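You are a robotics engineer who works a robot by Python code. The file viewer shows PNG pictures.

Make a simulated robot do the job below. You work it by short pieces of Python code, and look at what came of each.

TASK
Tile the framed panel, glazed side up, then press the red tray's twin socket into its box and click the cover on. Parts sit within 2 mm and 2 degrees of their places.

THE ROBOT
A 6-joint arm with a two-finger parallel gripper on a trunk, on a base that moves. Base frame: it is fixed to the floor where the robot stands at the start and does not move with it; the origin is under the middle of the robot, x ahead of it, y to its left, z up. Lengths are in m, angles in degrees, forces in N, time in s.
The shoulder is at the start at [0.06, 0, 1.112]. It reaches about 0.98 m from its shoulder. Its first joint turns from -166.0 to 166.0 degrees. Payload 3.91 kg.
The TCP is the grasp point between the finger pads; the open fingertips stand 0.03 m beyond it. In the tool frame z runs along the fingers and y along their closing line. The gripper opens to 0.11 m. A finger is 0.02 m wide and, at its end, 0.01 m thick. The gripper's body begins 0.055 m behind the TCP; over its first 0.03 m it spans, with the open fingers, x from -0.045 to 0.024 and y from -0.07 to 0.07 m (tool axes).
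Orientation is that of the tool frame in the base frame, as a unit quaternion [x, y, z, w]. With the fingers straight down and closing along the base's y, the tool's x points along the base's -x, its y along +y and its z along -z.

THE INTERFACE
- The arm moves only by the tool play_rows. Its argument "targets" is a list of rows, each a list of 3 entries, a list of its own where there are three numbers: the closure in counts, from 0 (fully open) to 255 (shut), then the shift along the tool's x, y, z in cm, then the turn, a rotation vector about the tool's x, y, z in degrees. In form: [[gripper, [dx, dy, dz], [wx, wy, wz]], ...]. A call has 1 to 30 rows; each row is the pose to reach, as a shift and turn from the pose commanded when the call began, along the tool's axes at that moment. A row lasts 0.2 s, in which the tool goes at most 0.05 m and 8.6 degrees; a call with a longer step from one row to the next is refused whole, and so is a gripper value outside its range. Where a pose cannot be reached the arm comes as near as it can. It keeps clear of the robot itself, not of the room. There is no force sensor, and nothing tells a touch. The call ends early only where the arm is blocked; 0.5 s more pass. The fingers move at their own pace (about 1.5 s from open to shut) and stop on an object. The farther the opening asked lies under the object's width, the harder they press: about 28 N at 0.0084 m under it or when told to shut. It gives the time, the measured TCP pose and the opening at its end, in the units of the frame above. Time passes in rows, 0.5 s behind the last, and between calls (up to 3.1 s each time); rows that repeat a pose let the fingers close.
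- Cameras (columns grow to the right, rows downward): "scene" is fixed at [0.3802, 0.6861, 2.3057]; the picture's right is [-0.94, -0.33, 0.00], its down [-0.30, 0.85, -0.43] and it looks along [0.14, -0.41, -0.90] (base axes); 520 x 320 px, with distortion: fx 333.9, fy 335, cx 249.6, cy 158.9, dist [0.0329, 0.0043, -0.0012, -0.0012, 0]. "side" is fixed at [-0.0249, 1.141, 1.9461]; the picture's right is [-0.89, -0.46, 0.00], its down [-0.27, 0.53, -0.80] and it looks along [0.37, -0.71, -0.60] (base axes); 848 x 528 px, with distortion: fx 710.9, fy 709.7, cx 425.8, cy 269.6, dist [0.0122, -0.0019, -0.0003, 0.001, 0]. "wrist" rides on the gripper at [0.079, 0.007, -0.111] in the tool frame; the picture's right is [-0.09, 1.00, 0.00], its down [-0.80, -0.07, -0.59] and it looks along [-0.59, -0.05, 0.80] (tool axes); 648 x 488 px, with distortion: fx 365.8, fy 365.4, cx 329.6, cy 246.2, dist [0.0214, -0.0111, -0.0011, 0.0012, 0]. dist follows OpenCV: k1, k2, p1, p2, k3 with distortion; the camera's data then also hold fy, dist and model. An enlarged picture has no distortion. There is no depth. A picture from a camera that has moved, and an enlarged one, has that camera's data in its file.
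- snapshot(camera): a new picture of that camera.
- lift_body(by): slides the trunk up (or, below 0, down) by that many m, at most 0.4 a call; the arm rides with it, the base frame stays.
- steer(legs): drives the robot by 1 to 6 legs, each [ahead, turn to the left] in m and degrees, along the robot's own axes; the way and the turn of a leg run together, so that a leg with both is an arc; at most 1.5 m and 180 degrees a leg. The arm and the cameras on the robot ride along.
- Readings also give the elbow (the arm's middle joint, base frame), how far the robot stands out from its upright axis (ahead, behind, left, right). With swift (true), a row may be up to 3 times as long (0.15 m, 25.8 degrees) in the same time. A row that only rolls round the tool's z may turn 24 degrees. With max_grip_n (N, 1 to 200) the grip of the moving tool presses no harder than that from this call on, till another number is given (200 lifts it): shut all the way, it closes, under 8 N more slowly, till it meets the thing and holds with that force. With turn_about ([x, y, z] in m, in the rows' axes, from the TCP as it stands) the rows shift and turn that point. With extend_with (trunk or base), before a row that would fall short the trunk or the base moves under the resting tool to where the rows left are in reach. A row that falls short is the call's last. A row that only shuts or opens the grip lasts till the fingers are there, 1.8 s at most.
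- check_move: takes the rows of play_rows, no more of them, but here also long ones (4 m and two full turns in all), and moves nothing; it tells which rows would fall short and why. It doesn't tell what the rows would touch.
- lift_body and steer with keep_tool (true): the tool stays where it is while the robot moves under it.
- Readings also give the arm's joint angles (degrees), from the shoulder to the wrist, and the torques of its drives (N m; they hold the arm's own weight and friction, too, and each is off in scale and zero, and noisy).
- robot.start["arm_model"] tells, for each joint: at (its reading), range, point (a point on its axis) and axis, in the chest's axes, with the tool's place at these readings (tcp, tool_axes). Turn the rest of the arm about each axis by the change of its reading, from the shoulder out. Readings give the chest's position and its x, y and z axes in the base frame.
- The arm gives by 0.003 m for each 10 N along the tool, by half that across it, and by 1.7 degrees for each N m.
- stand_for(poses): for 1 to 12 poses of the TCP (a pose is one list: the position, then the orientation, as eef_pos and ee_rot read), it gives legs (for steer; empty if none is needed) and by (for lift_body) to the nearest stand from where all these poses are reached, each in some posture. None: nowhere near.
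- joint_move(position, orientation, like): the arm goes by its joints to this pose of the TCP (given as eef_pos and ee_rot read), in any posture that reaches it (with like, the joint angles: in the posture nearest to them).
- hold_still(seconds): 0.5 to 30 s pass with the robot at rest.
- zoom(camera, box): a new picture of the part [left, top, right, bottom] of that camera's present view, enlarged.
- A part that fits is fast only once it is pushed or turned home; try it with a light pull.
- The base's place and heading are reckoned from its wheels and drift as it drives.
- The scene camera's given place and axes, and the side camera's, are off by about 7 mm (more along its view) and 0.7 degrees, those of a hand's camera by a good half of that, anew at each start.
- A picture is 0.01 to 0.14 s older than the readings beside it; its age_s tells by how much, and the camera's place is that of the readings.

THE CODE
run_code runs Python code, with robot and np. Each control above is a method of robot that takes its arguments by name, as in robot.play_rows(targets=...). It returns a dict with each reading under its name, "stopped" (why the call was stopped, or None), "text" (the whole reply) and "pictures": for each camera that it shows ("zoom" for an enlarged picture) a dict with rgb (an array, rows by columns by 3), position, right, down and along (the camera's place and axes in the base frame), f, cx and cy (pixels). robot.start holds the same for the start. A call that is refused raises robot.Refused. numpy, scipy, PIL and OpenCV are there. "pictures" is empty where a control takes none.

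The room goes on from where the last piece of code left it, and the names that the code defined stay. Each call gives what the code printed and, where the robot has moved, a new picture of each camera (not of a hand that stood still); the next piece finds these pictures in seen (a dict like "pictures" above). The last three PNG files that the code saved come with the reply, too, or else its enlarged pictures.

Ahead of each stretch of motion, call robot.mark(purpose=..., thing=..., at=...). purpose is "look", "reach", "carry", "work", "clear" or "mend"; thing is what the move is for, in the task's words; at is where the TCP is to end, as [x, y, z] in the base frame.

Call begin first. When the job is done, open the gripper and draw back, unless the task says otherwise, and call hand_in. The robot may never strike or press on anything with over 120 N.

Request:
begin()

```text
The code runs in /workdir/runs/start0.
t: 0.0
eef_pos: [0.354, -0.327, 1.1539]
ee_rot: [0.0, 1.0, 0.001, 0.0]
grip_width: 0.11
joint angles: [48.1, 8.3, 0.0, 110.0, 0.0, 61.7, -48.1]
joint torques: [0.94, -15.05, -1.38, -8.04, 0.24, -0.26, 0.05]
elbow: [0.1232, -0.071, 1.5033]
trunk travel left (down, up): [-0.537, 0.073]
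robot x, y, heading: [0.0005, -0.0028, 0.0]
stands out: [0.41, 0.26, 0.263, 0.397]
chest position: [-0.0001, 0.0, 1.1122]
chest axes: [[1.0, 0.0001, -0.0001], [-0.0001, 1.0, 0.0], [0.0001, 0.0, 1.0]]
at 0 s; pictures: scene, wrist, side
```

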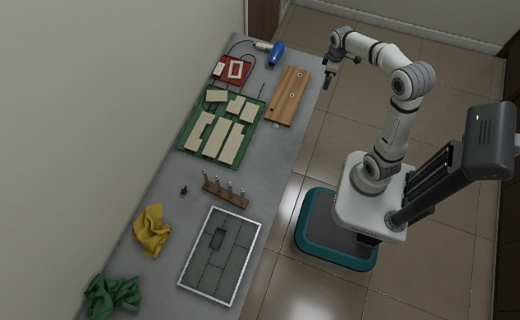

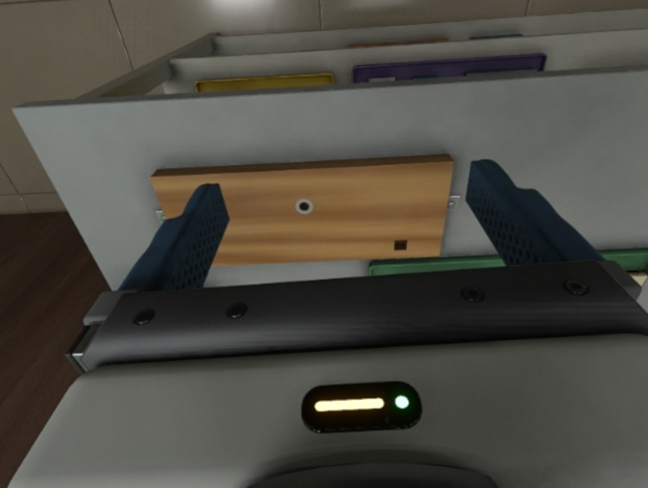

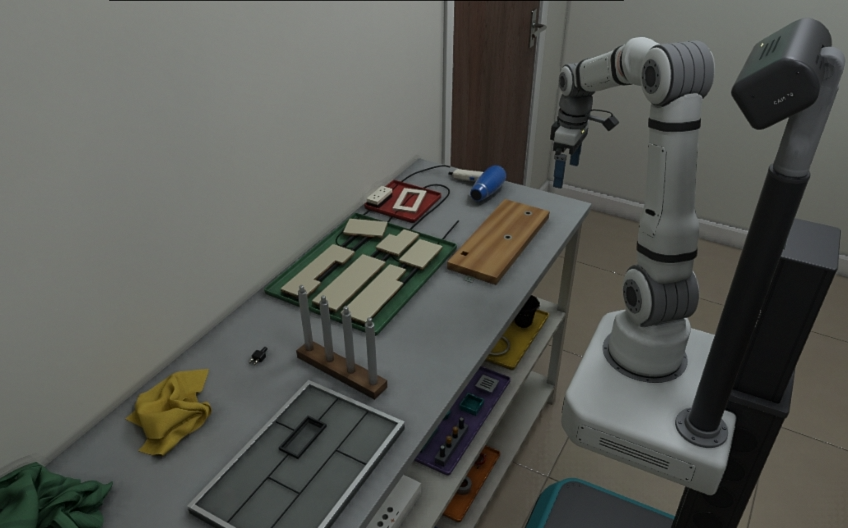

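```python
print(robot.start.keys())
print(robot.start['arm_model'])
print(robot.start['text'])
from PIL import Image
import cv2
def save(rgb,name,s=1):
    im=Image.fromarray(np.asarray(rgb).astype(np.uint8))
    if s!=1: im=im.resize((int(im.width*s),int(im.height*s)),Image.LANCZOS)
    im.save(name)
Z={}
r=robot.zoom(camera='side',box=[180,370,420,528]); Z['side_panel']=r['pictures']['zoom']
print({k:(v if k!='rgb' else v.shape) for k,v in Z['side_panel'].items()})
r=robot.zoom(camera='side',box=[260,200,470,340]); Z['side_tray']=r['pictures']['zoom']
r=robot.zoom(camera='side',box=[345,155,465,235]); Z['side_red']=r['pictures']['zoom']
```

```text
dict_keys(['stopped', 'text', 't', 'eef_pos', 'ee_rot', 'grip_width', 'joint angles', 'joint torques', 'elbow', 'trunk travel left (down, up)', 'robot x, y, heading', 'stands out', 'chest position', 'chest axes', 'pictures', 'arm_model'])
{'at': [48.11, 8.34, 0.0, 109.96, 0.0, 61.7, -48.1], 'range': [[-164.0, 164.0], [-84.0, 118.0], [0.0, 0.0], [2.0, 147.0], [-164.0, 164.0], [-115.0, 115.0], [-172.0, 172.0]], 'point': [[0.06, 0.0, -0.1598], [0.0599, 0.0, 0.0002], [0.0716, -0.013, 0.1189], [0.1237, -0.071, 0.3904], [0.2052, -0.162, 0.3676], [0.3532, -0.3269, 0.2483], [0.3532, -0.3269, 0.1783]], 'axis': [[0.0001, 0.0, -1.0], [0.7444, 0.6678, 0.0], [0.0, 0.0, 0.0], [0.7444, 0.6678, 0.0], [0.5879, -0.6554, -0.4741], [0.7444, 0.6678, 0.0], [0.0, 0.0, -1.0]], 'slides': [False, False, False, False, False, False, False], 'tcp': [0.3532, -0.3269, 0.0433], 'tool_axes': [[-1.0, 0.0, 0.0], [0.0, 1.0, 0.0], [0.0, 0.0, -1.0]]}
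t: 0.0
eef_pos: [0.354, -0.327, 1.1539]
ee_rot: [0.0, 1.0, 0.001, 0.0]
grip_width: 0.11
joint angles: [48.1, 8.3, 0.0, 110.0, 0.0, 61.7, -48.1]
joint torques: [0.94, -15.05, -1.38, -8.04, 0.24, -0.26, 0.05]
elbow: [0.1232, -0.071, 1.5033]
trunk travel left (down, up): [-0.537, 0.073]
robot x, y, heading: [0.0005, -0.0028, 0.0]
stands out: [0.41, 0.26, 0.263, 0.397]
chest position: [-0.0001, 0.0, 1.1122]
chest axes: [[1.0, 0.0001, -0.0001], [-0.0001, 1.0, 0.0], [0.0001, 0.0, 1.0]]
{'position': array([-0.0249,  1.141 ,  1.9461]), 'right': array([-0.889 , -0.4578,  0.    ]), 'down': array([-0.273 ,  0.5301, -0.8028]), 'along': array([ 0.3676, -0.7138, -0.5962]), 'f': 2370.1, 'cx': 843.2, 'cy': -335.1, 'age_s': 0.105, 'rgb': (527, 848, 3)}
at 0 s; pictures: 002_zoom.png, 003_zoom.png, 004_zoom.png
```

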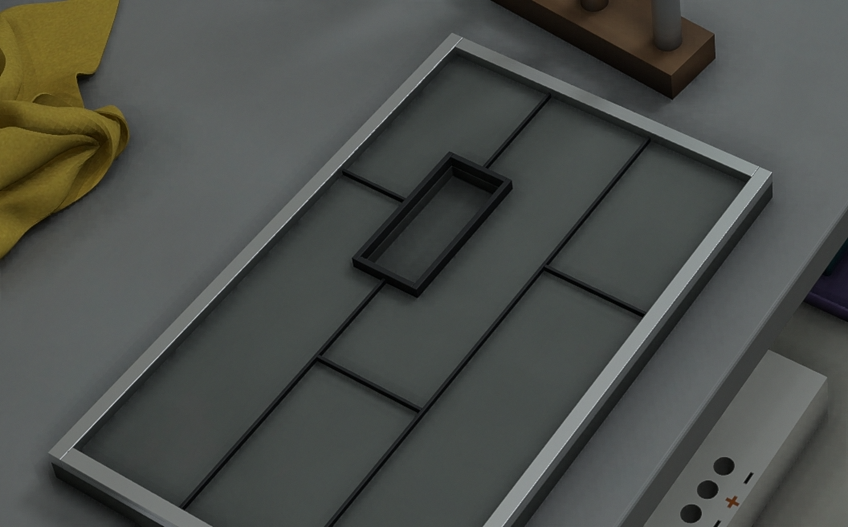

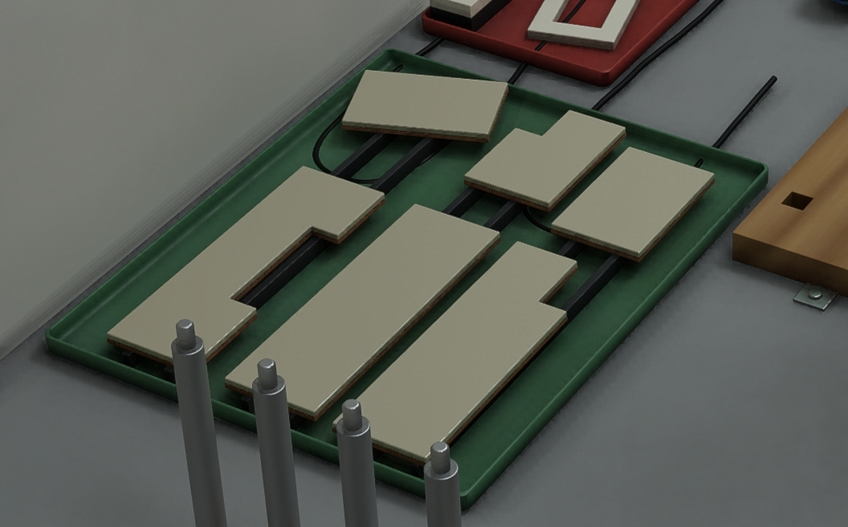

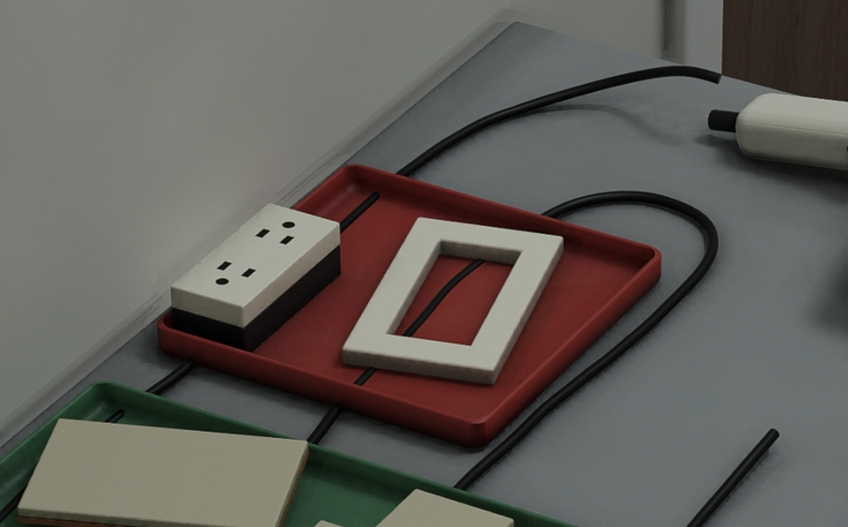

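```python
r=robot.zoom(camera='scene',box=[150,195,290,315]); Z['scene_panel']=r['pictures']['zoom']
r=robot.zoom(camera='scene',box=[160,78,285,178]); Z['scene_tray']=r['pictures']['zoom']
r=robot.zoom(camera='scene',box=[195,43,282,97]); Z['scene_red']=r['pictures']['zoom']
for k in Z: print(k,{kk:(v if kk!='rgb' else v.shape) for kk,v in Z[k].items()})
```

```text
side_panel {'position': array([-0.0249,  1.141 ,  1.9461]), 'right': array([-0.889 , -0.4578,  0.    ]), 'down': array([-0.273 ,  0.5301, -0.8028]), 'along': array([ 0.3676, -0.7138, -0.5962]), 'f': 2370.1, 'cx': 843.2, 'cy': -335.1, 'age_s': 0.105, 'rgb': (527, 848, 3)}
side_tray {'position': array([-0.0249,  1.141 ,  1.9461]), 'right': array([-0.889 , -0.4578,  0.    ]), 'down': array([-0.273 ,  0.5301, -0.8028]), 'along': array([ 0.3676, -0.7138, -0.5962]), 'f': 2669.4, 'cx': 652.2, 'cy': 261.8, 'age_s': 0.105, 'rgb': (527, 848, 3)}
side_red {'position': array([-0.0249,  1.141 ,  1.9461]), 'right': array([-0.889 , -0.4578,  0.    ]), 'down': array([-0.273 ,  0.5301, -0.8028]), 'along': array([ 0.3676, -0.7138, -0.5962]), 'f': 4672.1, 'cx': 560.6, 'cy': 754.2, 'age_s': 0.105, 'rgb': (527, 848, 3)}
scene_panel {'position': array([0.3802, 0.6861, 2.3057]), 'right': array([-0.9434, -0.3316,  0.    ]), 'down': array([-0.299 ,  0.8507, -0.4323]), 'along': array([ 0.1433, -0.4079, -0.9017]), 'f': 902.3, 'cx': 339.3, 'cy': -97.1, 'age_s': 0.076, 'rgb': (321, 520, 3)}
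scene_tray {'position': array([0.3802, 0.6861, 2.3057]), 'right': array([-0.9434, -0.3316,  0.    ]), 'down': array([-0.299 ,  0.8507, -0.4323]), 'along': array([ 0.1433, -0.4079, -0.9017]), 'f': 1077.9, 'cx': 346.8, 'cy': 259.5, 'age_s': 0.076, 'rgb': (321, 520, 3)}
scene_red {'position': array([0.3802, 0.6861, 2.3057]), 'right': array([-0.9434, -0.3316,  0.    ]), 'down': array([-0.299 ,  0.8507, -0.4323]), 'along': array([ 0.1433, -0.4079, -0.9017]), 'f': 2000.1, 'cx': 325.9, 'cy': 688.7, 'age_s': 0.076, 'rgb': (321, 520, 3)}
at 0 s; pictures: 005_zoom.png, 006_zoom.png, 007_zoom.png
```

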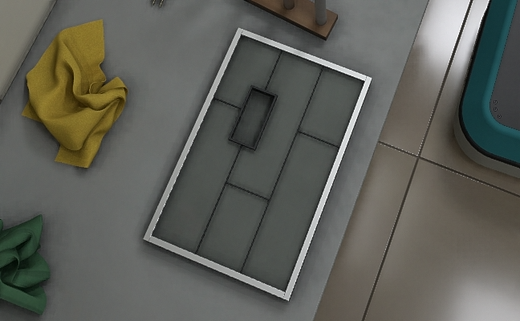

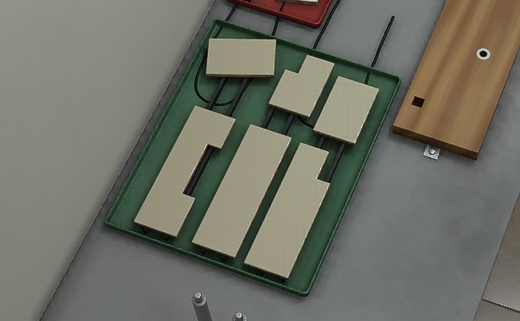

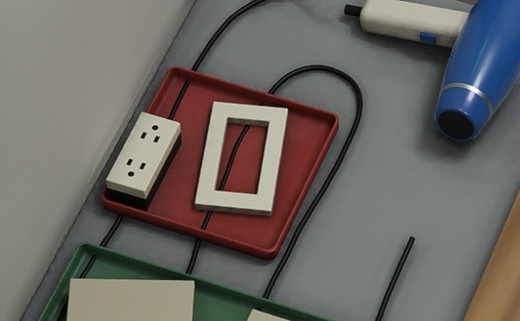

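```python
from scipy.spatial.transform import Rotation as Rot
from scipy.optimize import least_squares
np.set_printoptions(precision=4,suppress=True,linewidth=150)
def ray(P,uv):
    u,v=uv
    if 'dist' in P and P['dist'] is not None and np.any(np.array(P['dist'])!=0):
        K=np.array([[P['f'],0,P['cx']],[0,P.get('fy',P['f']),P['cy']],[0,0,1.]])
        x,y=cv2.undistortPoints(np.array([[[u,v]]],float),K,np.array(P['dist'],float))[0,0]
    else:
        x=(u-P['cx'])/P['f']; y=(v-P['cy'])/P.get('fy',P['f'])
    d=x*np.array(P['right'])+y*np.array(P['down'])+np.array(P['along'])
    return np.array(P['position'],float),d/np.linalg.norm(d)
def onz(P,uv,z):
    o,d=ray(P,uv); return o+d*(z-o[2])/d[2]
def proj(P,X):
    X=np.atleast_2d(X)-np.array(P['position'])
    c=np.stack([X@np.array(P['right']),X@np.array(P['down']),X@np.array(P['along'])],1)
    K=np.array([[P['f'],0,P['cx']],[0,P.get('fy',P['f']),P['cy']],[0,0,1.]])
    dist=np.array(P['dist'],float) if 'dist' in P and P['dist'] is not None else np.zeros(5)
    return cv2.projectPoints(c,np.zeros(3),np.zeros(3),K,dist)[0][:,0]
def tri(obs):
    A=np.zeros((3,3));b=np.zeros(3)
    for P,uv in obs:
        o,d=ray(P,uv); M=np.eye(3)-np.outer(d,d); A+=M;b+=M@o
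    X=np.linalg.solve(A,b)
    return X,[round(float(np.linalg.norm(np.cross(X-ray(P,uv)[0],ray(P,uv)[1]))),4) for P,uv in obs]
print('panel')
for a,b in [((455,33),(239,28)),((772,172),(372,77)),((49,456),(144,237)),((450,152),(252,87)),((513,180),(277,96)),((417,290),(254,149)),((353,260),(229,139))]:
    print(tri([(Z['side_panel'],a),(Z['scene_panel'],b)]))
print('tiles')
for a,b in [((366,70),(209,39)),((508,83),(275,40)),((489,136),(274,74)),((342,122),(206,73)),((630,148),(338,76)),((714,173),(379,89)),((638,254),(354,143)),((552,224),(313,129)),((416,205),(250,125)),((500,233),(291,138)),((314,414),(235,256)),((225,380),(193,241)),((108,333),(134,220)),((304,166),(197,106))]:
    print(tri([(Z['side_tray'],a),(Z['scene_tray'],b)]))
print('red')
for a,b in [((271,204),(141,112)),((340,222),(181,123)),((242,308),(145,193)),((171,287),(106,180)),((417,217),(213,101)),((563,236),(288,108)),((495,370),(272,210)),((343,349),(195,203))]:
    print(tri([(Z['side_red'],a),(Z['scene_red'],b)]))
print({k:(v if k!='rgb' else v.shape) for k,v in robot.start['pictures']['wrist'].items()})
```

```text
panel
(array([0.689 , 0.3025, 0.857 ]), [0.0035, 0.0035])
(array([0.4544, 0.3078, 0.8536]), [0.002, 0.002])
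(array([0.7035, 0.6562, 0.8517]), [0.0013, 0.0013])
(array([0.6313, 0.3891, 0.8613]), [0.0028, 0.0028])
(array([0.5878, 0.3883, 0.858 ]), [0.0035, 0.0035])
(array([0.5929, 0.4784, 0.8541]), [0.0029, 0.0029])
(array([0.6365, 0.478 , 0.8558]), [0.0019, 0.0019])
tiles
(array([ 0.9565, -0.2798,  0.8547]), [0.0049, 0.0049])
(array([ 0.8532, -0.3156,  0.8528]), [0.0051, 0.0051])
(array([ 0.8326, -0.2534,  0.8484]), [0.0039, 0.0039])
(array([ 0.9374, -0.2173,  0.8503]), [0.004, 0.004])
(array([ 0.7315, -0.283 ,  0.851 ]), [0.0044, 0.0044])
(array([ 0.6602, -0.2783,  0.8545]), [0.0037, 0.0037])
(array([ 0.6654, -0.1703,  0.8515]), [0.0036, 0.0036])
(array([ 0.735 , -0.1729,  0.8523]), [0.0039, 0.0039])
(array([ 0.8308, -0.1462,  0.8543]), [0.0048, 0.0048])
(array([ 0.7614, -0.1452,  0.8536]), [0.0043, 0.0043])
(array([0.7691, 0.0767, 0.852 ]), [0.0028, 0.0028])
(array([0.8381, 0.0751, 0.8531]), [0.0024, 0.0024])
(array([0.9353, 0.0715, 0.8543]), [0.0037, 0.0037])
(array([ 0.9244, -0.1488,  0.857 ]), [0.0032, 0.0032])
red
(array([ 0.9666, -0.4786,  0.8567]), [0.0056, 0.0056])
(array([ 0.9266, -0.4756,  0.8595]), [0.0043, 0.0043])
(array([ 0.9276, -0.3879,  0.8603]), [0.0044, 0.0044])
(array([ 0.9673, -0.3917,  0.8583]), [0.0047, 0.0047])
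(array([ 0.9156, -0.5281,  0.838 ]), [0.0046, 0.0046])
(array([ 0.8457, -0.5428,  0.8387]), [0.0043, 0.0043])
(array([ 0.8187, -0.4242,  0.8387]), [0.0041, 0.0041])
(array([ 0.8881, -0.4085,  0.8387]), [0.0045, 0.0045])
{'position': array([ 0.2751, -0.3202,  1.2669]), 'right': array([0.0873, 0.9962, 0.0014]), 'down': array([ 0.8005, -0.0709,  0.5951]), 'along': array([ 0.593 , -0.0508, -0.8036]), 'f': 365.8, 'cx': 329.6, 'cy': 246.2, 'fy': 365.4, 'dist': array([ 0.0214, -0.0111, -0.0011,  0.0012,  0.    ]), 'model': 'radial', 'age_s': 0.024, 'rgb': (488, 648, 3)}
at 0 s; pictures: none, as the robot has not moved
```

```python
r=robot.zoom(camera='scene',box=[230,130,440,300]); Z['scene_base']=r['pictures']['zoom']
r=robot.zoom(camera='side',box=[360,280,760,528]); Z['side_base']=r['pictures']['zoom']
AM=robot.start['arm_model']
def fk(q,full=False):
    T=np.eye(4); pts=[]
    for i in range(7):
        ax=np.array(AM['axis'][i]); p=np.array(AM['point'][i])
        pts.append((T@np.r_[p,1])[:3])
        if np.linalg.norm(ax)<0.5: continue
        R=Rot.from_rotvec(ax/np.linalg.norm(ax)*np.radians(q[i]-AM['at'][i])).as_matrix()
        M=np.eye(4);M[:3,:3]=R;M[:3,3]=p-R@p
        T=T@M
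    E=np.eye(4);E[:3,:3]=np.array(AM['tool_axes']).T;E[:3,3]=AM['tcp']
    return (T@E,pts) if full else T@E
for q4 in [2,10,20,30,40,50,60]:
    T,p=fk([0,0,0,q4,0,0,0],True); print(q4,np.linalg.norm(p[5]-p[1]))
S0=robot.start['pictures']
for uv in [(240,320),(280,190),(320,80),(326,58)]:
    print(onz(S0['scene'],uv,0.83))
for uv in [(590,205),(410,458),(365,527)]:
    print(onz(S0['side'],uv,0.83))
```

```text
2 0.7711432595753143
10 0.7736109250564014
20 0.7714036040263307
30 0.7633342388148526
40 0.7494645257848713
50 0.729900538512458
60 0.704791968449027
[0.4162 0.6969 0.83  ]
[0.4266 0.1234 0.83  ]
[ 0.408  -0.5627  0.83  ]
[ 0.4144 -0.7248  0.83  ]
[ 0.3748 -0.7096  0.83  ]
[0.4095 0.3645 0.83  ]
[0.4089 0.5338 0.83  ]
at 0 s; pictures: 008_zoom.png, 009_zoom.png
```

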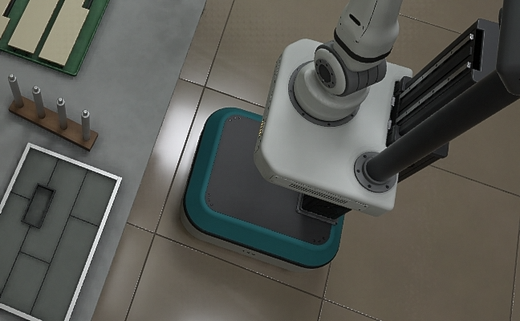

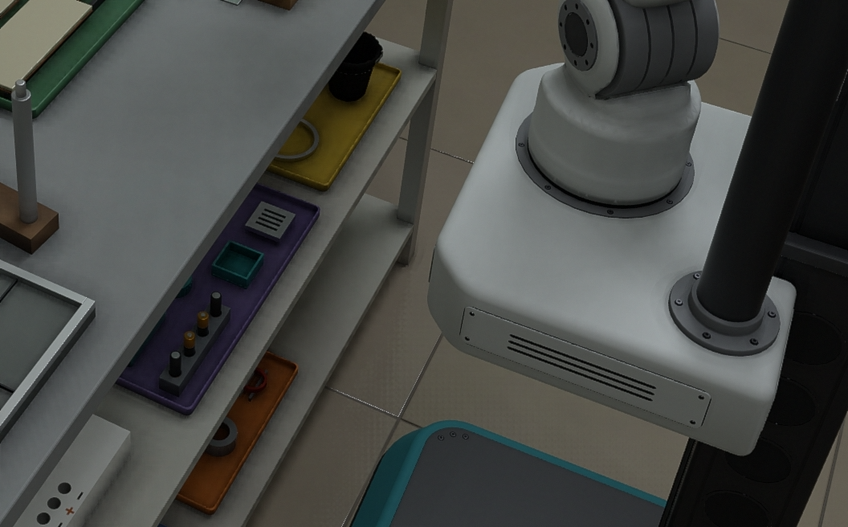

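```python
def zoom(cam,box,name=None):
    r=robot.zoom(camera=cam,box=[float(b) for b in box]); P=r['pictures']['zoom']
    if name: Z[name]=P
    return P
def zc(cam,u,v,k=6,name=None):
    W,H={'side':(848,528),'scene':(520,320),'wrist':(648,488)}[cam]
    w,h=W/k/2,H/k/2
    u=min(max(u,w),W-w); v=min(max(v,h),H-h)
    return zoom(cam,[u-w,v-h,u+w,v+h],name)
zc('side',310,425,6,'s_box'); zc('side',360,430,6,'s_fr'); zc('side',400,245,6,'s_B')
for uv in [(405,265)]: print('leg foot',onz(Z['side_base'],uv,0))
print('base corner',tri([(Z['side_base'],(455,436)),(Z['scene_base'],(239,116))]))
```

```text
leg foot [ 0.3903 -0.66    0.    ]
base corner (array([ 0.1768, -0.1926,  0.2213]), [0.0032, 0.0032])
at 0 s; pictures: 010_zoom.png, 011_zoom.png, 012_zoom.png
```

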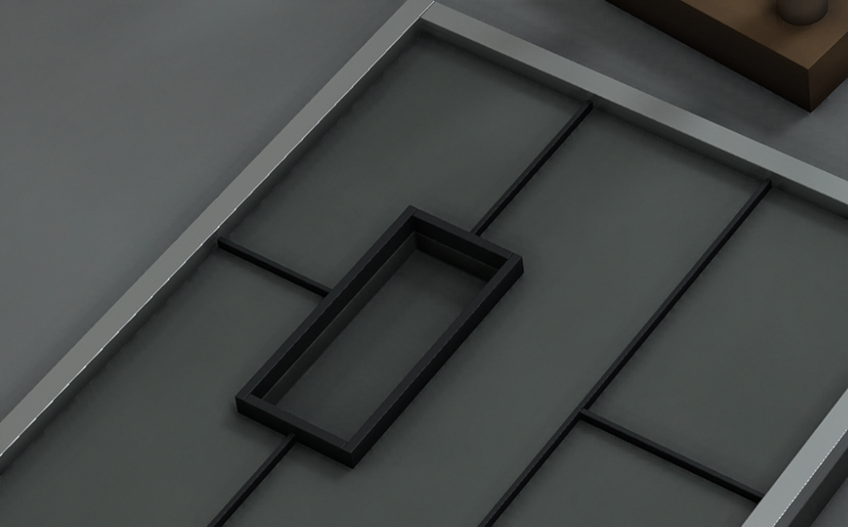

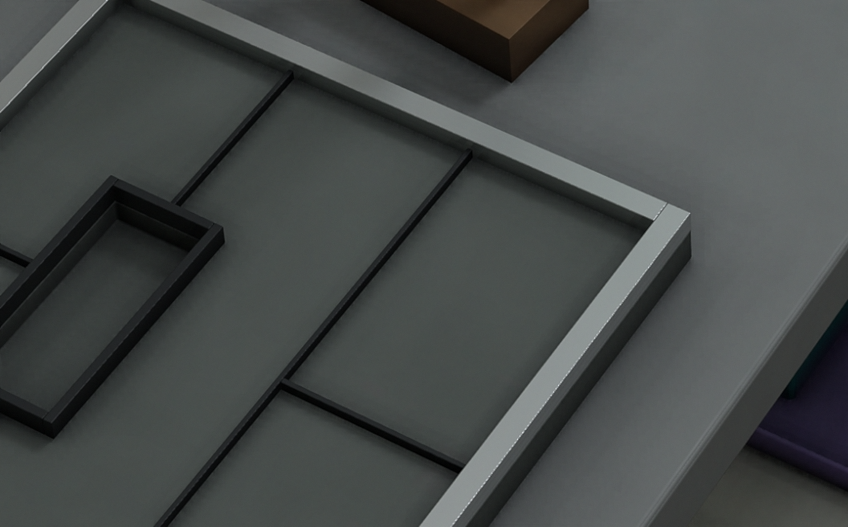

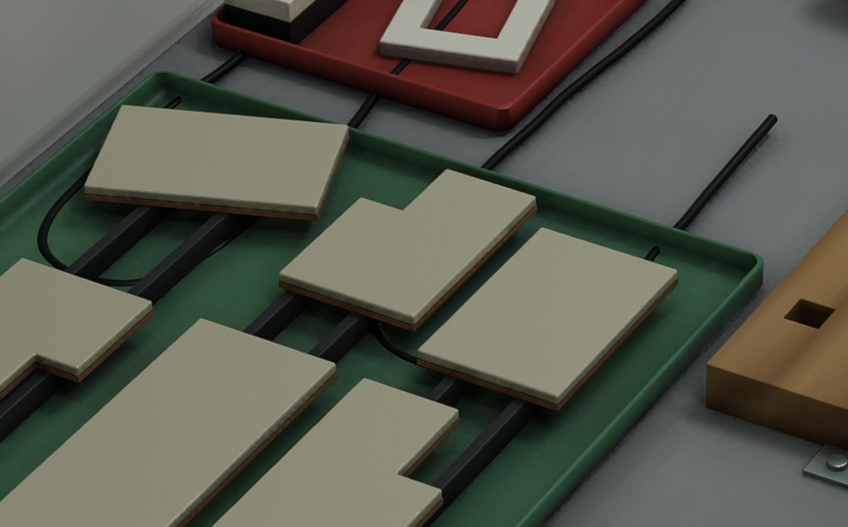

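```python
Pw0=robot.start['pictures']['wrist']
a=zc('side',572,215,6,'s_corner'); b=zc('wrist',60,100,4,'w_corner'); c=zc('side',548,395,6,'s_foot')
for uv in [(13,105),(330,89),(640,69)]:
    print(onz(Pw0,uv,0.83))
```

```text
[ 0.3649 -0.6924  0.83  ]
[ 0.3785 -0.3283  0.83  ]
[0.3892 0.008  0.83  ]
at 0 s; pictures: 013_zoom.png, 014_zoom.png, 015_zoom.png
```

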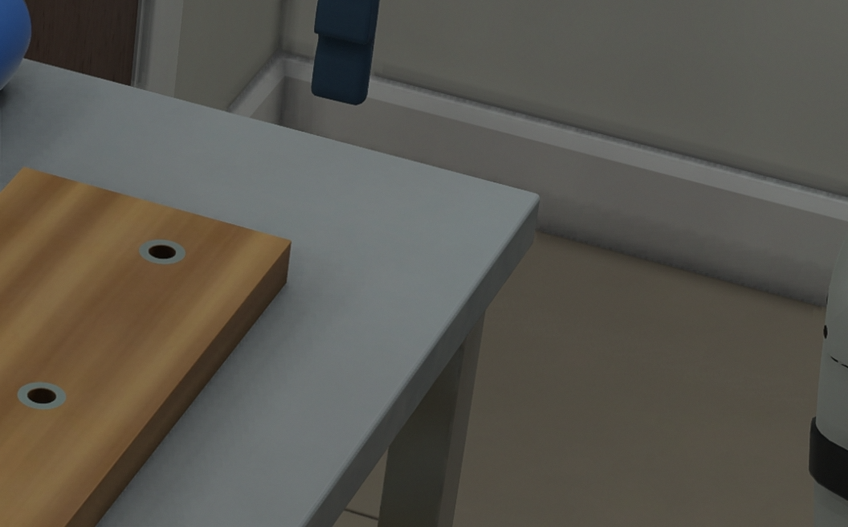

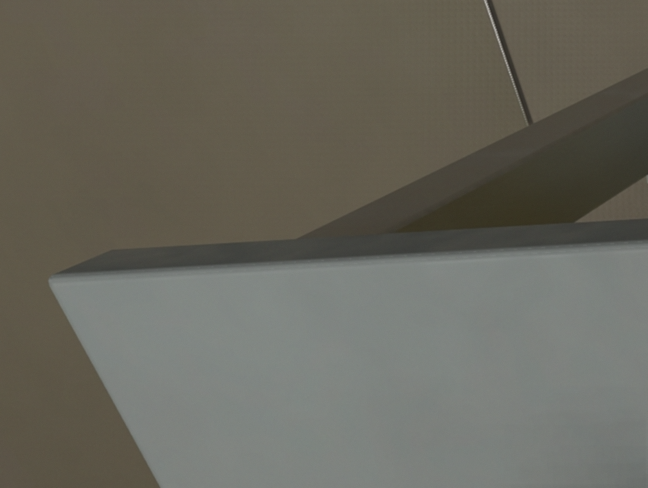

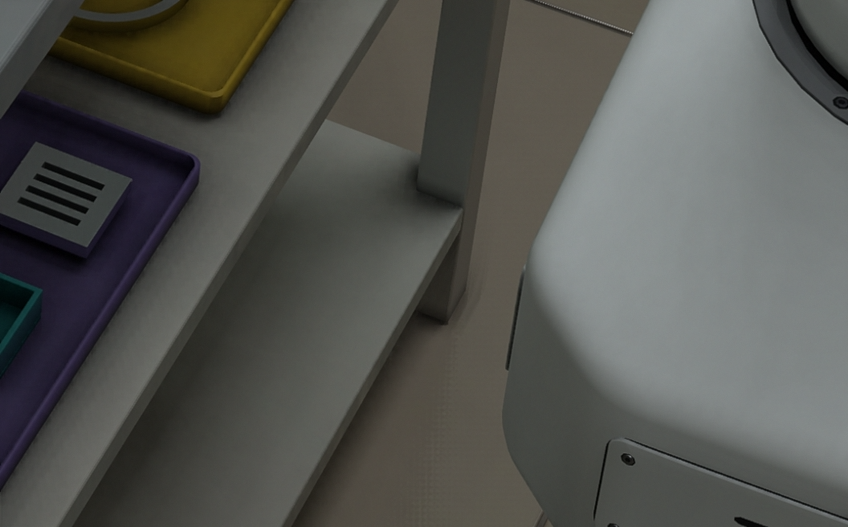

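```python
import time, pickle, os
print(os.cpu_count())
DIM={'side':(848,528),'scene':(520,320),'wrist':(648,488)}
def mosaic(cam,box,k):
    W,H=DIM[cam]; w,h=W/k,H/k
    l,t,r_,b=box
    nx=max(1,int(np.ceil((r_-l-w)/(w*0.93)))+1); ny=max(1,int(np.ceil((b-t-h)/(h*0.93)))+1)
    xs=np.linspace(l,r_-w,nx) if nx>1 else [min(max((l+r_-w)/2,0),W-w)]
    ys=np.linspace(t,b-h,ny) if ny>1 else [min(max((t+b-h)/2,0),H-h)]
    T=[zoom(cam,[x,y,x+w,y+h]) for y in ys for x in xs]
    f=float(np.median([p['f'] for p in T]))
    x0=min(-p['cx']/p['f'] for p in T); x1=max((p['rgb'].shape[1]-1-p['cx'])/p['f'] for p in T)
    y0=min(-p['cy']/p['f'] for p in T); y1=max((p['rgb'].shape[0]-1-p['cy'])/p['f'] for p in T)
    cx,cy=-x0*f,-y0*f; Wm,Hm=int((x1-x0)*f)+1,int((y1-y0)*f)+1
    acc=np.zeros((Hm,Wm,3),np.float32); wt=np.zeros((Hm,Wm),np.float32)
    for p in T:
        s=f/p['f']; M=np.array([[s,0,cx-s*p['cx']],[0,s,cy-s*p['cy']]])
        hh,ww=p['rgb'].shape[:2]
        wg=np.minimum.outer(np.clip(np.minimum(np.arange(hh),np.arange(hh)[::-1])-1,0,12),np.clip(np.minimum(np.arange(ww),np.arange(ww)[::-1])-1,0,12)).astype(np.float32)
        wi=cv2.warpAffine(wg,M,(Wm,Hm),flags=cv2.INTER_LINEAR)
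        acc+=cv2.warpAffine(p['rgb'].astype(np.float32),M,(Wm,Hm),flags=cv2.INTER_CUBIC,borderMode=cv2.BORDER_REPLICATE)*wi[...,None]; wt+=wi
    P={kk:T[0][kk] for kk in ['position','right','down','along']}
    P.update(f=f,cx=cx,cy=cy,rgb=np.clip(acc/np.maximum(wt,1e-6)[...,None],0,255).astype(np.uint8),cam=cam)
    return P
t0=time.time()
Z['S_panel']=mosaic('side',[180,370,420,528],6); print(time.time()-t0)
Z['S_tray']=mosaic('side',[260,165,470,340],6)
Z['C_panel']=mosaic('scene',[170,165,270,315],6)
Z['C_tray']=mosaic('scene',[170,45,275,178],6)
print(time.time()-t0)
def gam(rgb,g=0.7): return (255*(np.asarray(rgb)/255.)**g).astype(np.uint8)
save(gam(Z['S_panel']['rgb']),'a.png'); save(gam(Z['S_tray']['rgb']),'b.png'); save(gam(Z['C_panel']['rgb']),'c.png')
print([Z[k]['rgb'].shape for k in ['S_panel','S_tray','C_panel','C_tray']])
```

```text
2
5.028770208358765
20.83674645423889
[(945, 1438, 3), (1047, 1258, 3), (896, 599, 3), (796, 629, 3)]
at 0 s; pictures: a.png, b.png, c.png
```

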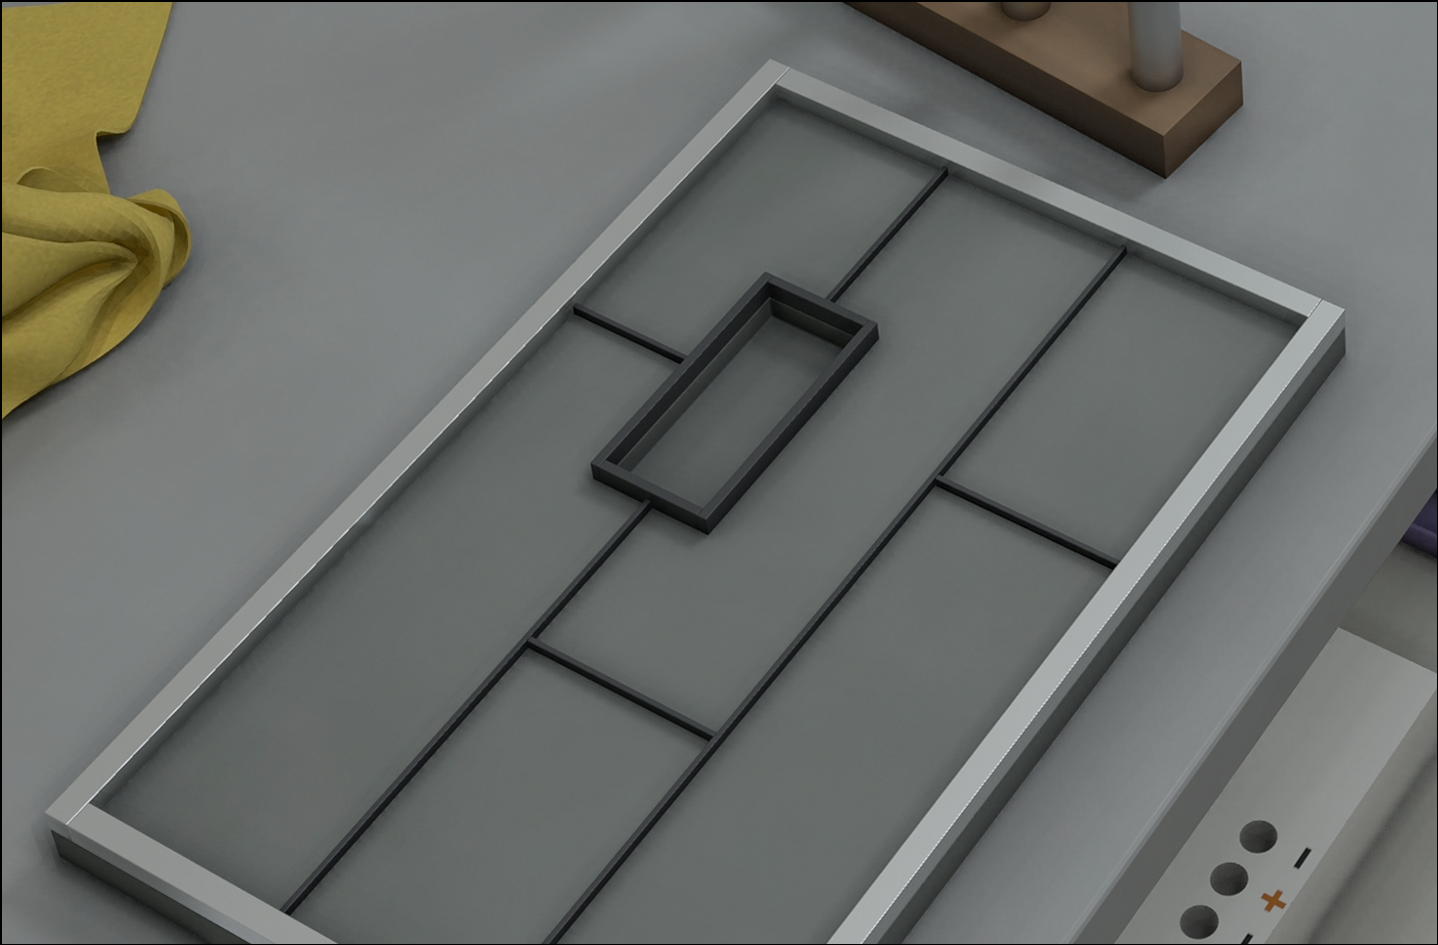

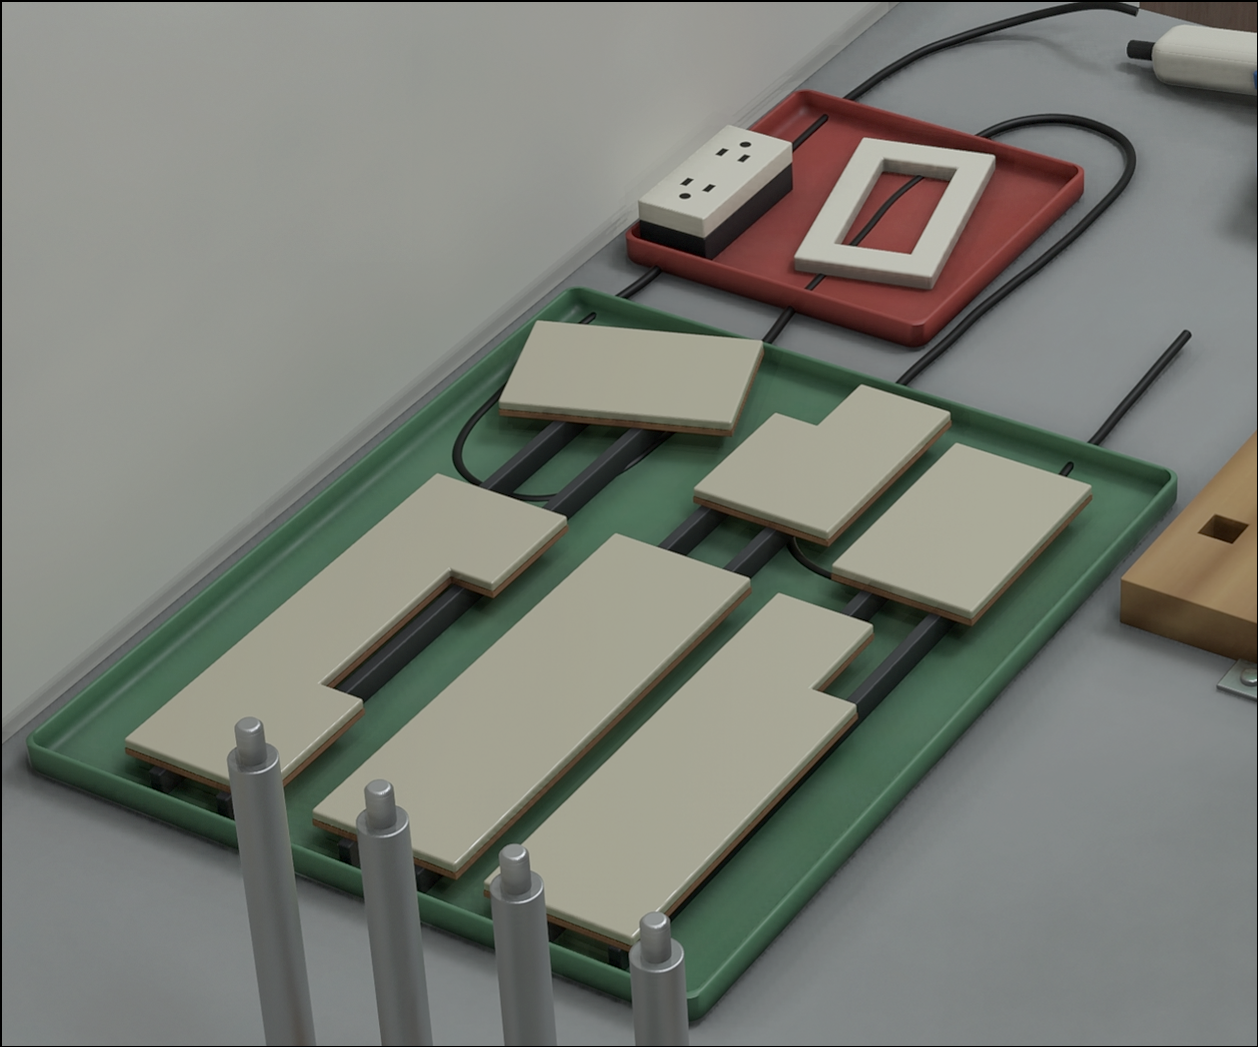

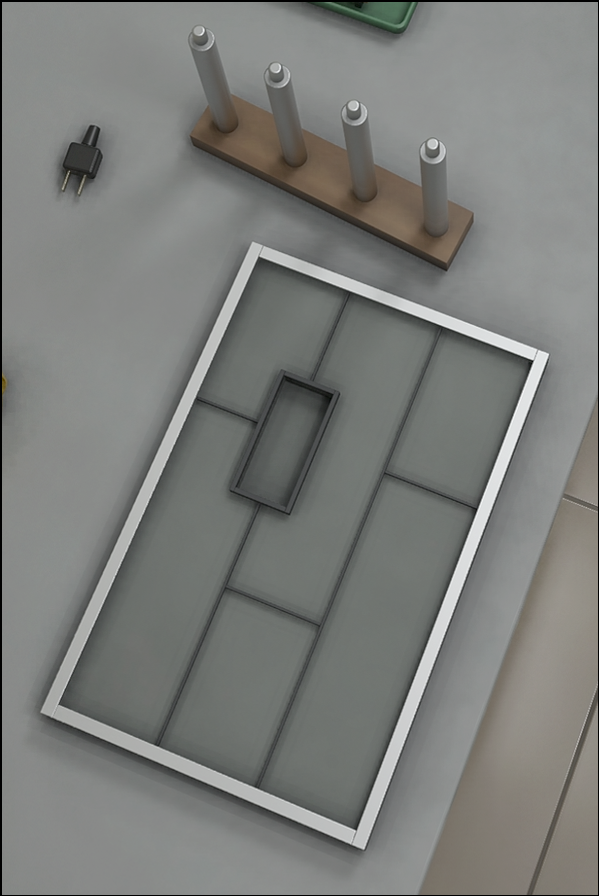

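```python
Z['W0']=mosaic('wrist',[0,0,648,330],3)
save(gam(Z['W0']['rgb'],0.6),'a.png')
save(gam(Z['C_tray']['rgb']),'b.png',2)
print('pegs')
for a,b in [((249,722),(199,32)),((379,786),(277,68)),((514,851),(353,106)),((654,918),(432,145))]:
    print(tri([(Z['S_tray'],a),(Z['C_panel'],b)]))
P=Z['S_panel']; zt=0.853
for n,uv,z in [('out',(771,59),zt),('out',(1345,311),zt),('out',(46,813),zt),('in',(776,84),zt),('in',(1308,316),zt),('in',(89,802),zt),('box',(765,272),zt),('box',(877,324),zt),('box',(707,519),zt),('box',(592,462),zt),('boxi',(768,282),zt),('boxi',(863,327),zt),('boxi',(703,508),zt),('boxi',(607,460),zt),('rib',(945,168),zt-.004),('rib',(1124,246),zt-.004),('rib',(575,305),zt-.004),('rib',(936,476),zt-.004),('rib',(530,637),zt-.004),('rib',(714,735),zt-.004)]:
    print(n,onz(P,uv,z))
P=Z['S_tray']
TP={'A':[(538,321),(763,341),(732,424),(501,403)],'B':[(861,385),(950,412),(827,530),(694,491),(775,414),(817,425)],'C':[(955,444),(1091,486),(971,611),(832,568)],'D':[(437,474),(567,518),(493,584),(452,569),(321,684),(363,700),(126,741)],'E':[(615,534),(750,579),(456,865),(313,812)],'F':[(778,594),(873,625),(813,689),(857,706),(634,937),(485,881)]}
for k in TP:
    X=np.array([onz(P,uv,0.853) for uv in TP[k]])[:,:2]
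    print(k,X.round(4).tolist(),np.linalg.norm(X-np.roll(X,-1,0),axis=1)*1000)
```

```text
pegs
(array([0.7435, 0.2221, 1.0358]), [0.0031, 0.0031])
(array([0.6837, 0.2292, 1.0344]), [0.0023, 0.0023])
(array([0.6242, 0.2377, 1.0341]), [0.0028, 0.0028])
(array([0.5639, 0.2468, 1.0351]), [0.0027, 0.0027])
out [0.6905 0.2978 0.853 ]
out [0.4526 0.3068 0.853 ]
out [0.7032 0.6546 0.853 ]
in [0.6819 0.3072 0.853 ]
in [0.4625 0.3144 0.853 ]
in [0.6944 0.6458 0.853 ]
box [0.6349 0.3814 0.853 ]
box [0.5886 0.3832 0.853 ]
box [0.5917 0.4753 0.853 ]
box [0.6381 0.4736 0.853 ]
boxi [0.6314 0.3846 0.853 ]
boxi [0.592  0.3864 0.853 ]
boxi [0.5954 0.4723 0.853 ]
boxi [0.6342 0.4707 0.853 ]
rib [0.609  0.3106 0.849 ]
rib [0.5352 0.3129 0.849 ]
rib [0.6857 0.4199 0.849 ]
rib [0.5384 0.425  0.849 ]
rib [0.6163 0.5354 0.849 ]
rib [0.5445 0.5388 0.849 ]
A [[0.954, -0.2855], [0.8497, -0.3194], [0.8273, -0.2515], [0.9315, -0.2175]] [109.7278  71.4849 109.5815  71.606 ]
B [[0.7901, -0.3074], [0.7426, -0.3063], [0.7473, -0.1976], [0.8154, -0.1967], [0.8138, -0.2678], [0.7921, -0.2687]] [ 47.5581 108.8854  68.1149  71.0892  21.7469  38.7374]
C [[0.7282, -0.284], [0.6579, -0.2822], [0.6622, -0.173], [0.7313, -0.1733]] [ 70.3238 109.3412  69.0588 110.7994]
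D [[0.9259, -0.155], [0.8551, -0.1525], [0.8574, -0.0949], [0.8795, -0.0961], [0.8831, -0.0006], [0.861, 0.0006], [0.933, 0.0691]] [ 70.8174  57.6106  22.1346  95.6369  22.1234  99.4094 224.2405]
E [[0.8296, -0.1517], [0.7592, -0.1496], [0.7667, 0.0741], [0.837, 0.0724]] [ 70.3923 223.7813  70.3115 224.1749]
F [[0.7428, -0.1455], [0.6952, -0.1446], [0.696, -0.093], [0.6738, -0.0912], [0.6803, 0.0792], [0.7509, 0.0771]] [ 47.6883  51.5722  22.2872 170.5217  70.6338 222.8189]
at 0 s; pictures: a.png, b.png
```

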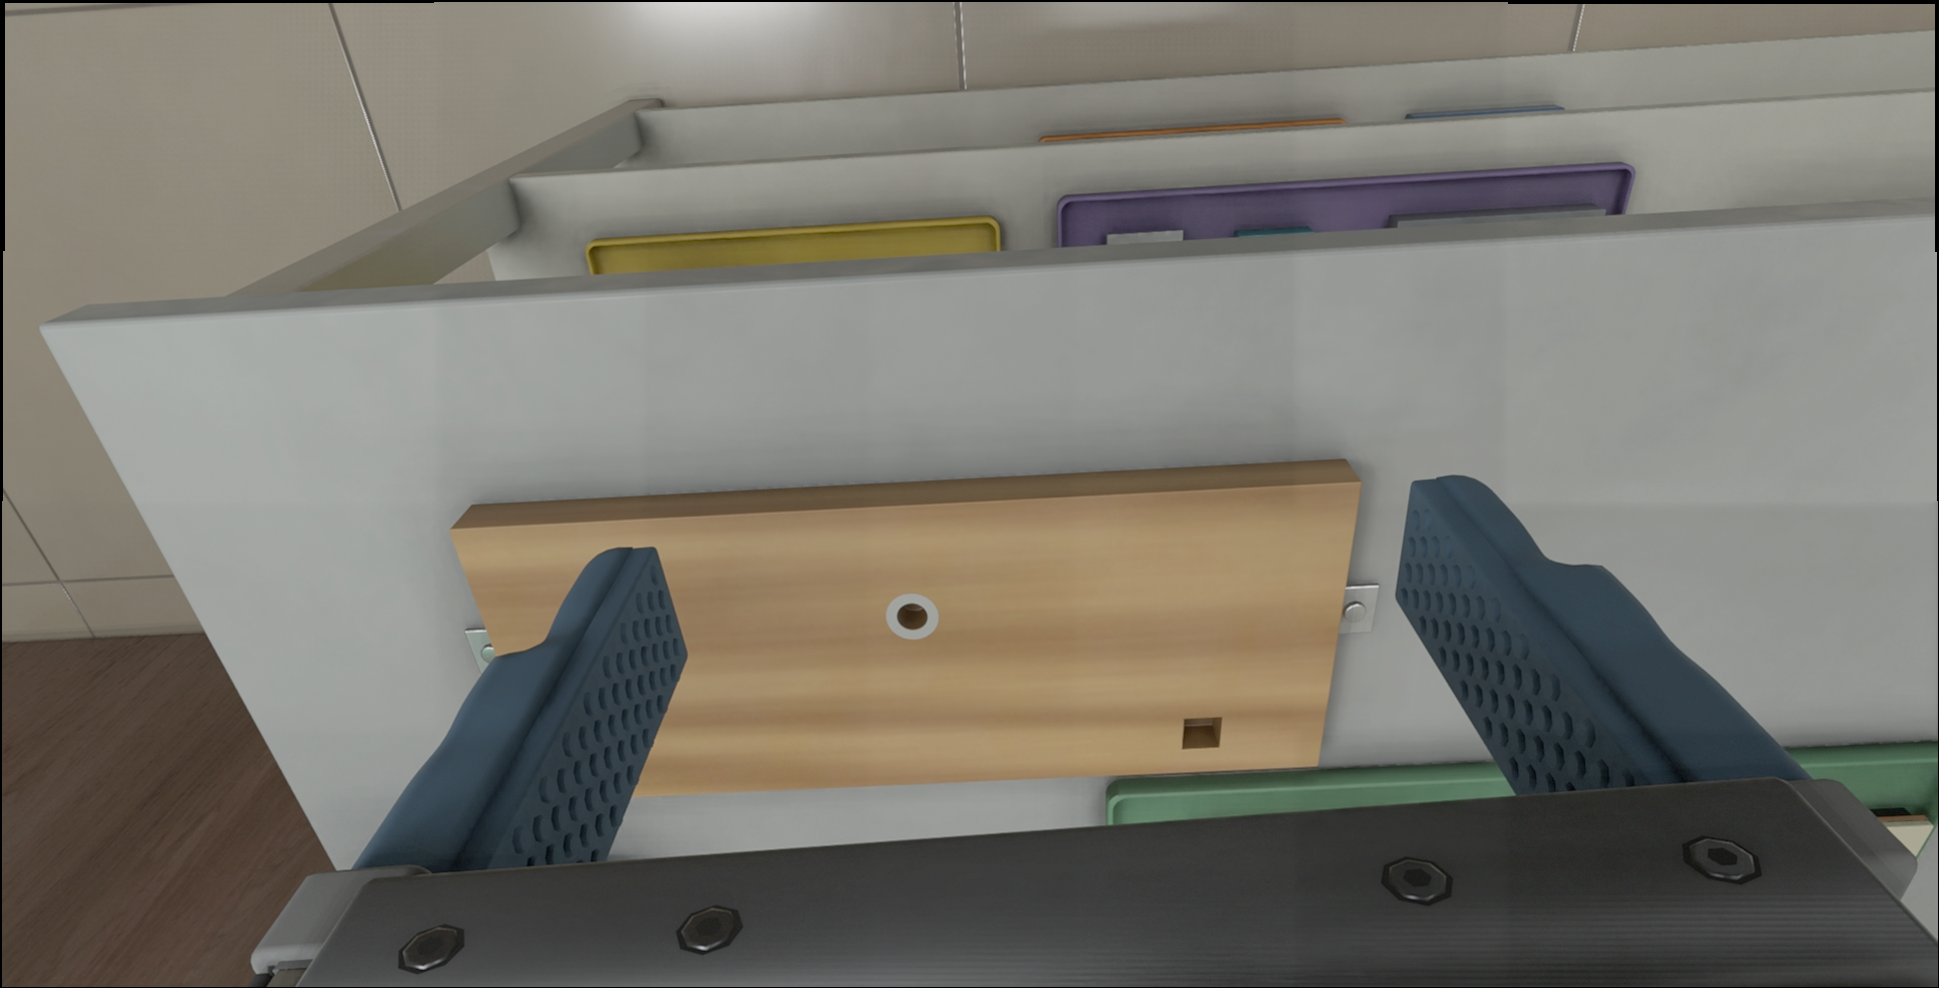

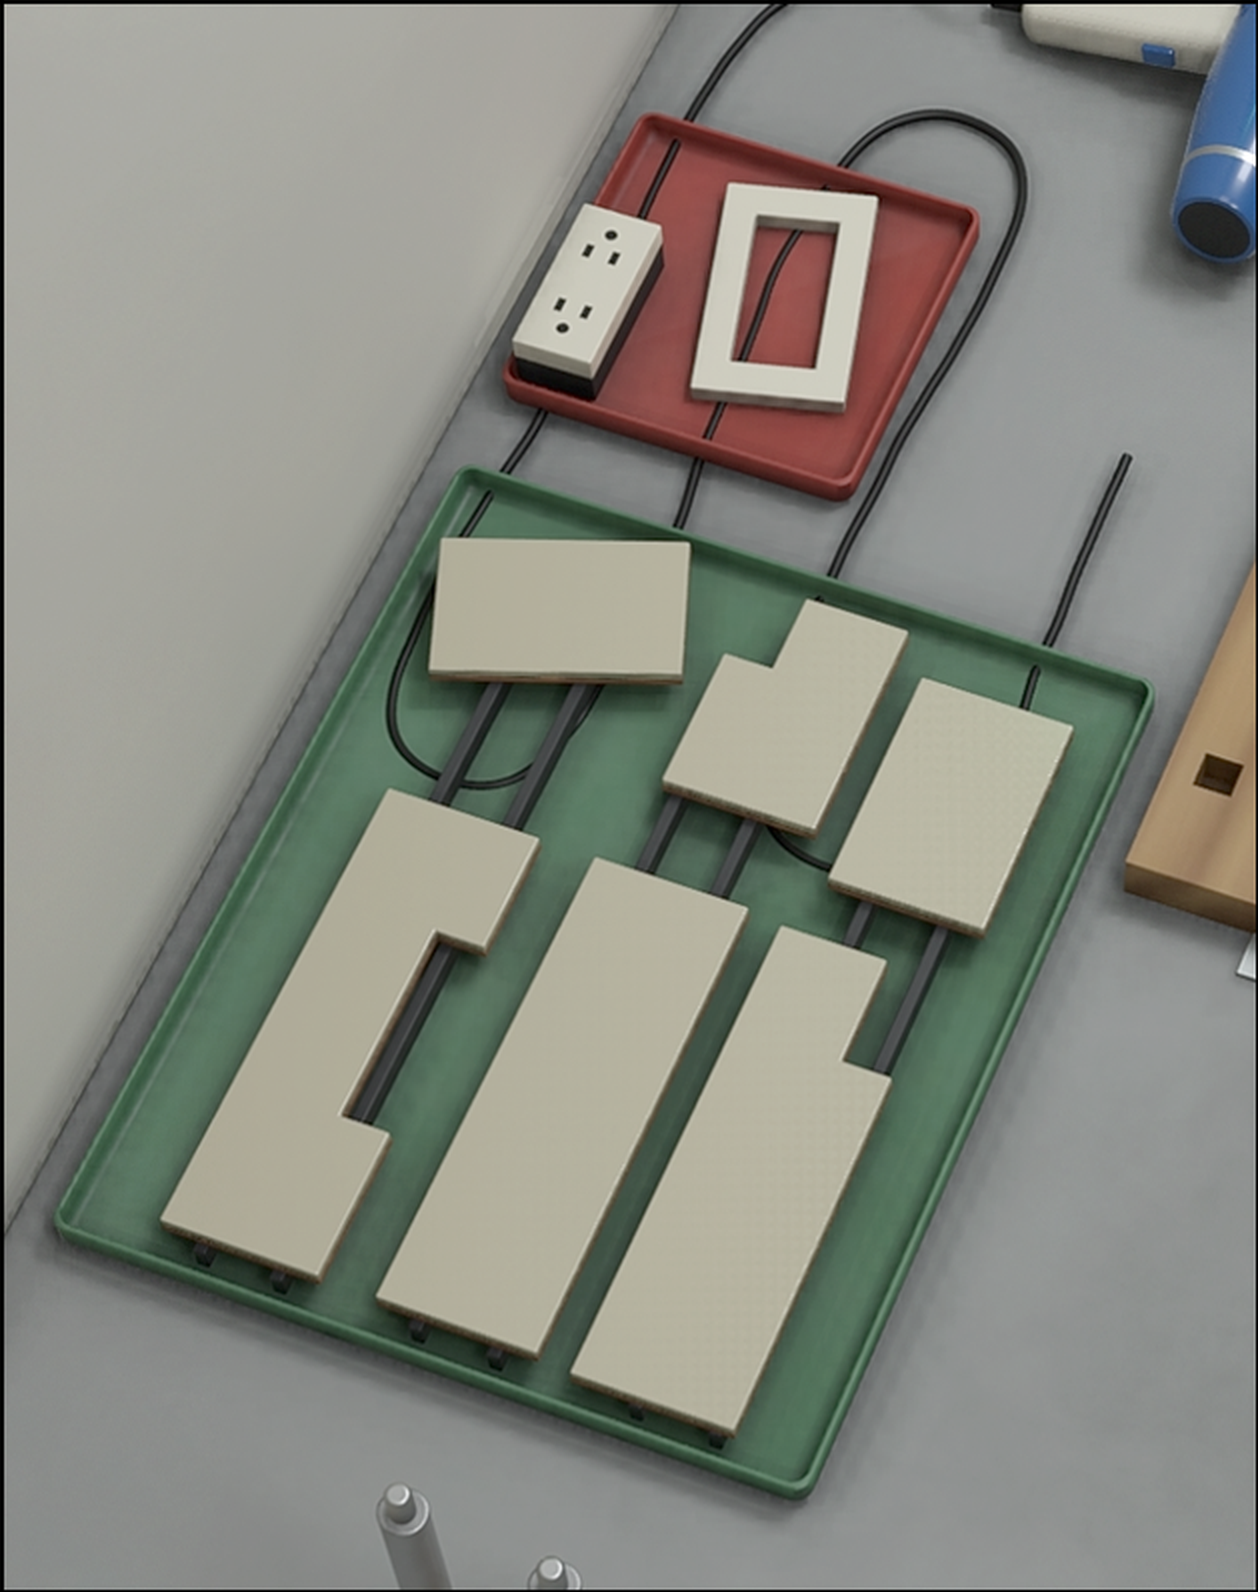

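```python
Z['fl']=zc('wrist',200,240,5); Z['fr']=zc('wrist',500,210,4.5)
save(gam(Z['fl']['rgb'],0.5),'a.png',2); save(gam(Z['fr']['rgb'],0.5),'b.png',2)
def T_of(pos,quat):
    T=np.eye(4);T[:3,:3]=Rot.from_quat(quat).as_matrix();T[:3,3]=pos;return T
def camT(P):
    T=np.eye(4);T[:3,:3]=np.stack([P['right'],P['down'],P['along']],1);T[:3,3]=P['position']
    T[:3,:3]=Rot.from_matrix(T[:3,:3]).as_matrix();return T
T0=T_of(robot.start['eef_pos'],robot.start['ee_rot'])
HE0=np.linalg.inv(T0)@camT(Pw0); print(HE0)
tips=np.array([[0.01,-0.055,0.03],[-0.01,-0.055,0.03],[0.01,0.055,0.03],[-0.01,0.055,0.03]])
print(proj(Z['W0'],tips@T0[:3,:3].T+T0[:3,3]))
print(robot.start['eef_pos'],robot.start['ee_rot'],robot.start['grip_width'])
```

```text
[[-0.0873 -0.8005 -0.593   0.0789]
 [ 0.9962 -0.0698 -0.0524  0.007 ]
 [ 0.0006 -0.5953  0.8035 -0.113 ]
 [ 0.      0.      0.      1.    ]]
[[ 602.9214  558.4917]
 [ 640.9432  673.986 ]
 [1375.8134  496.7149]
 [1359.6395  620.68  ]]
[0.354, -0.327, 1.1539] [0.0, 1.0, 0.001, 0.0] 0.11
at 0 s; pictures: a.png, b.png
```

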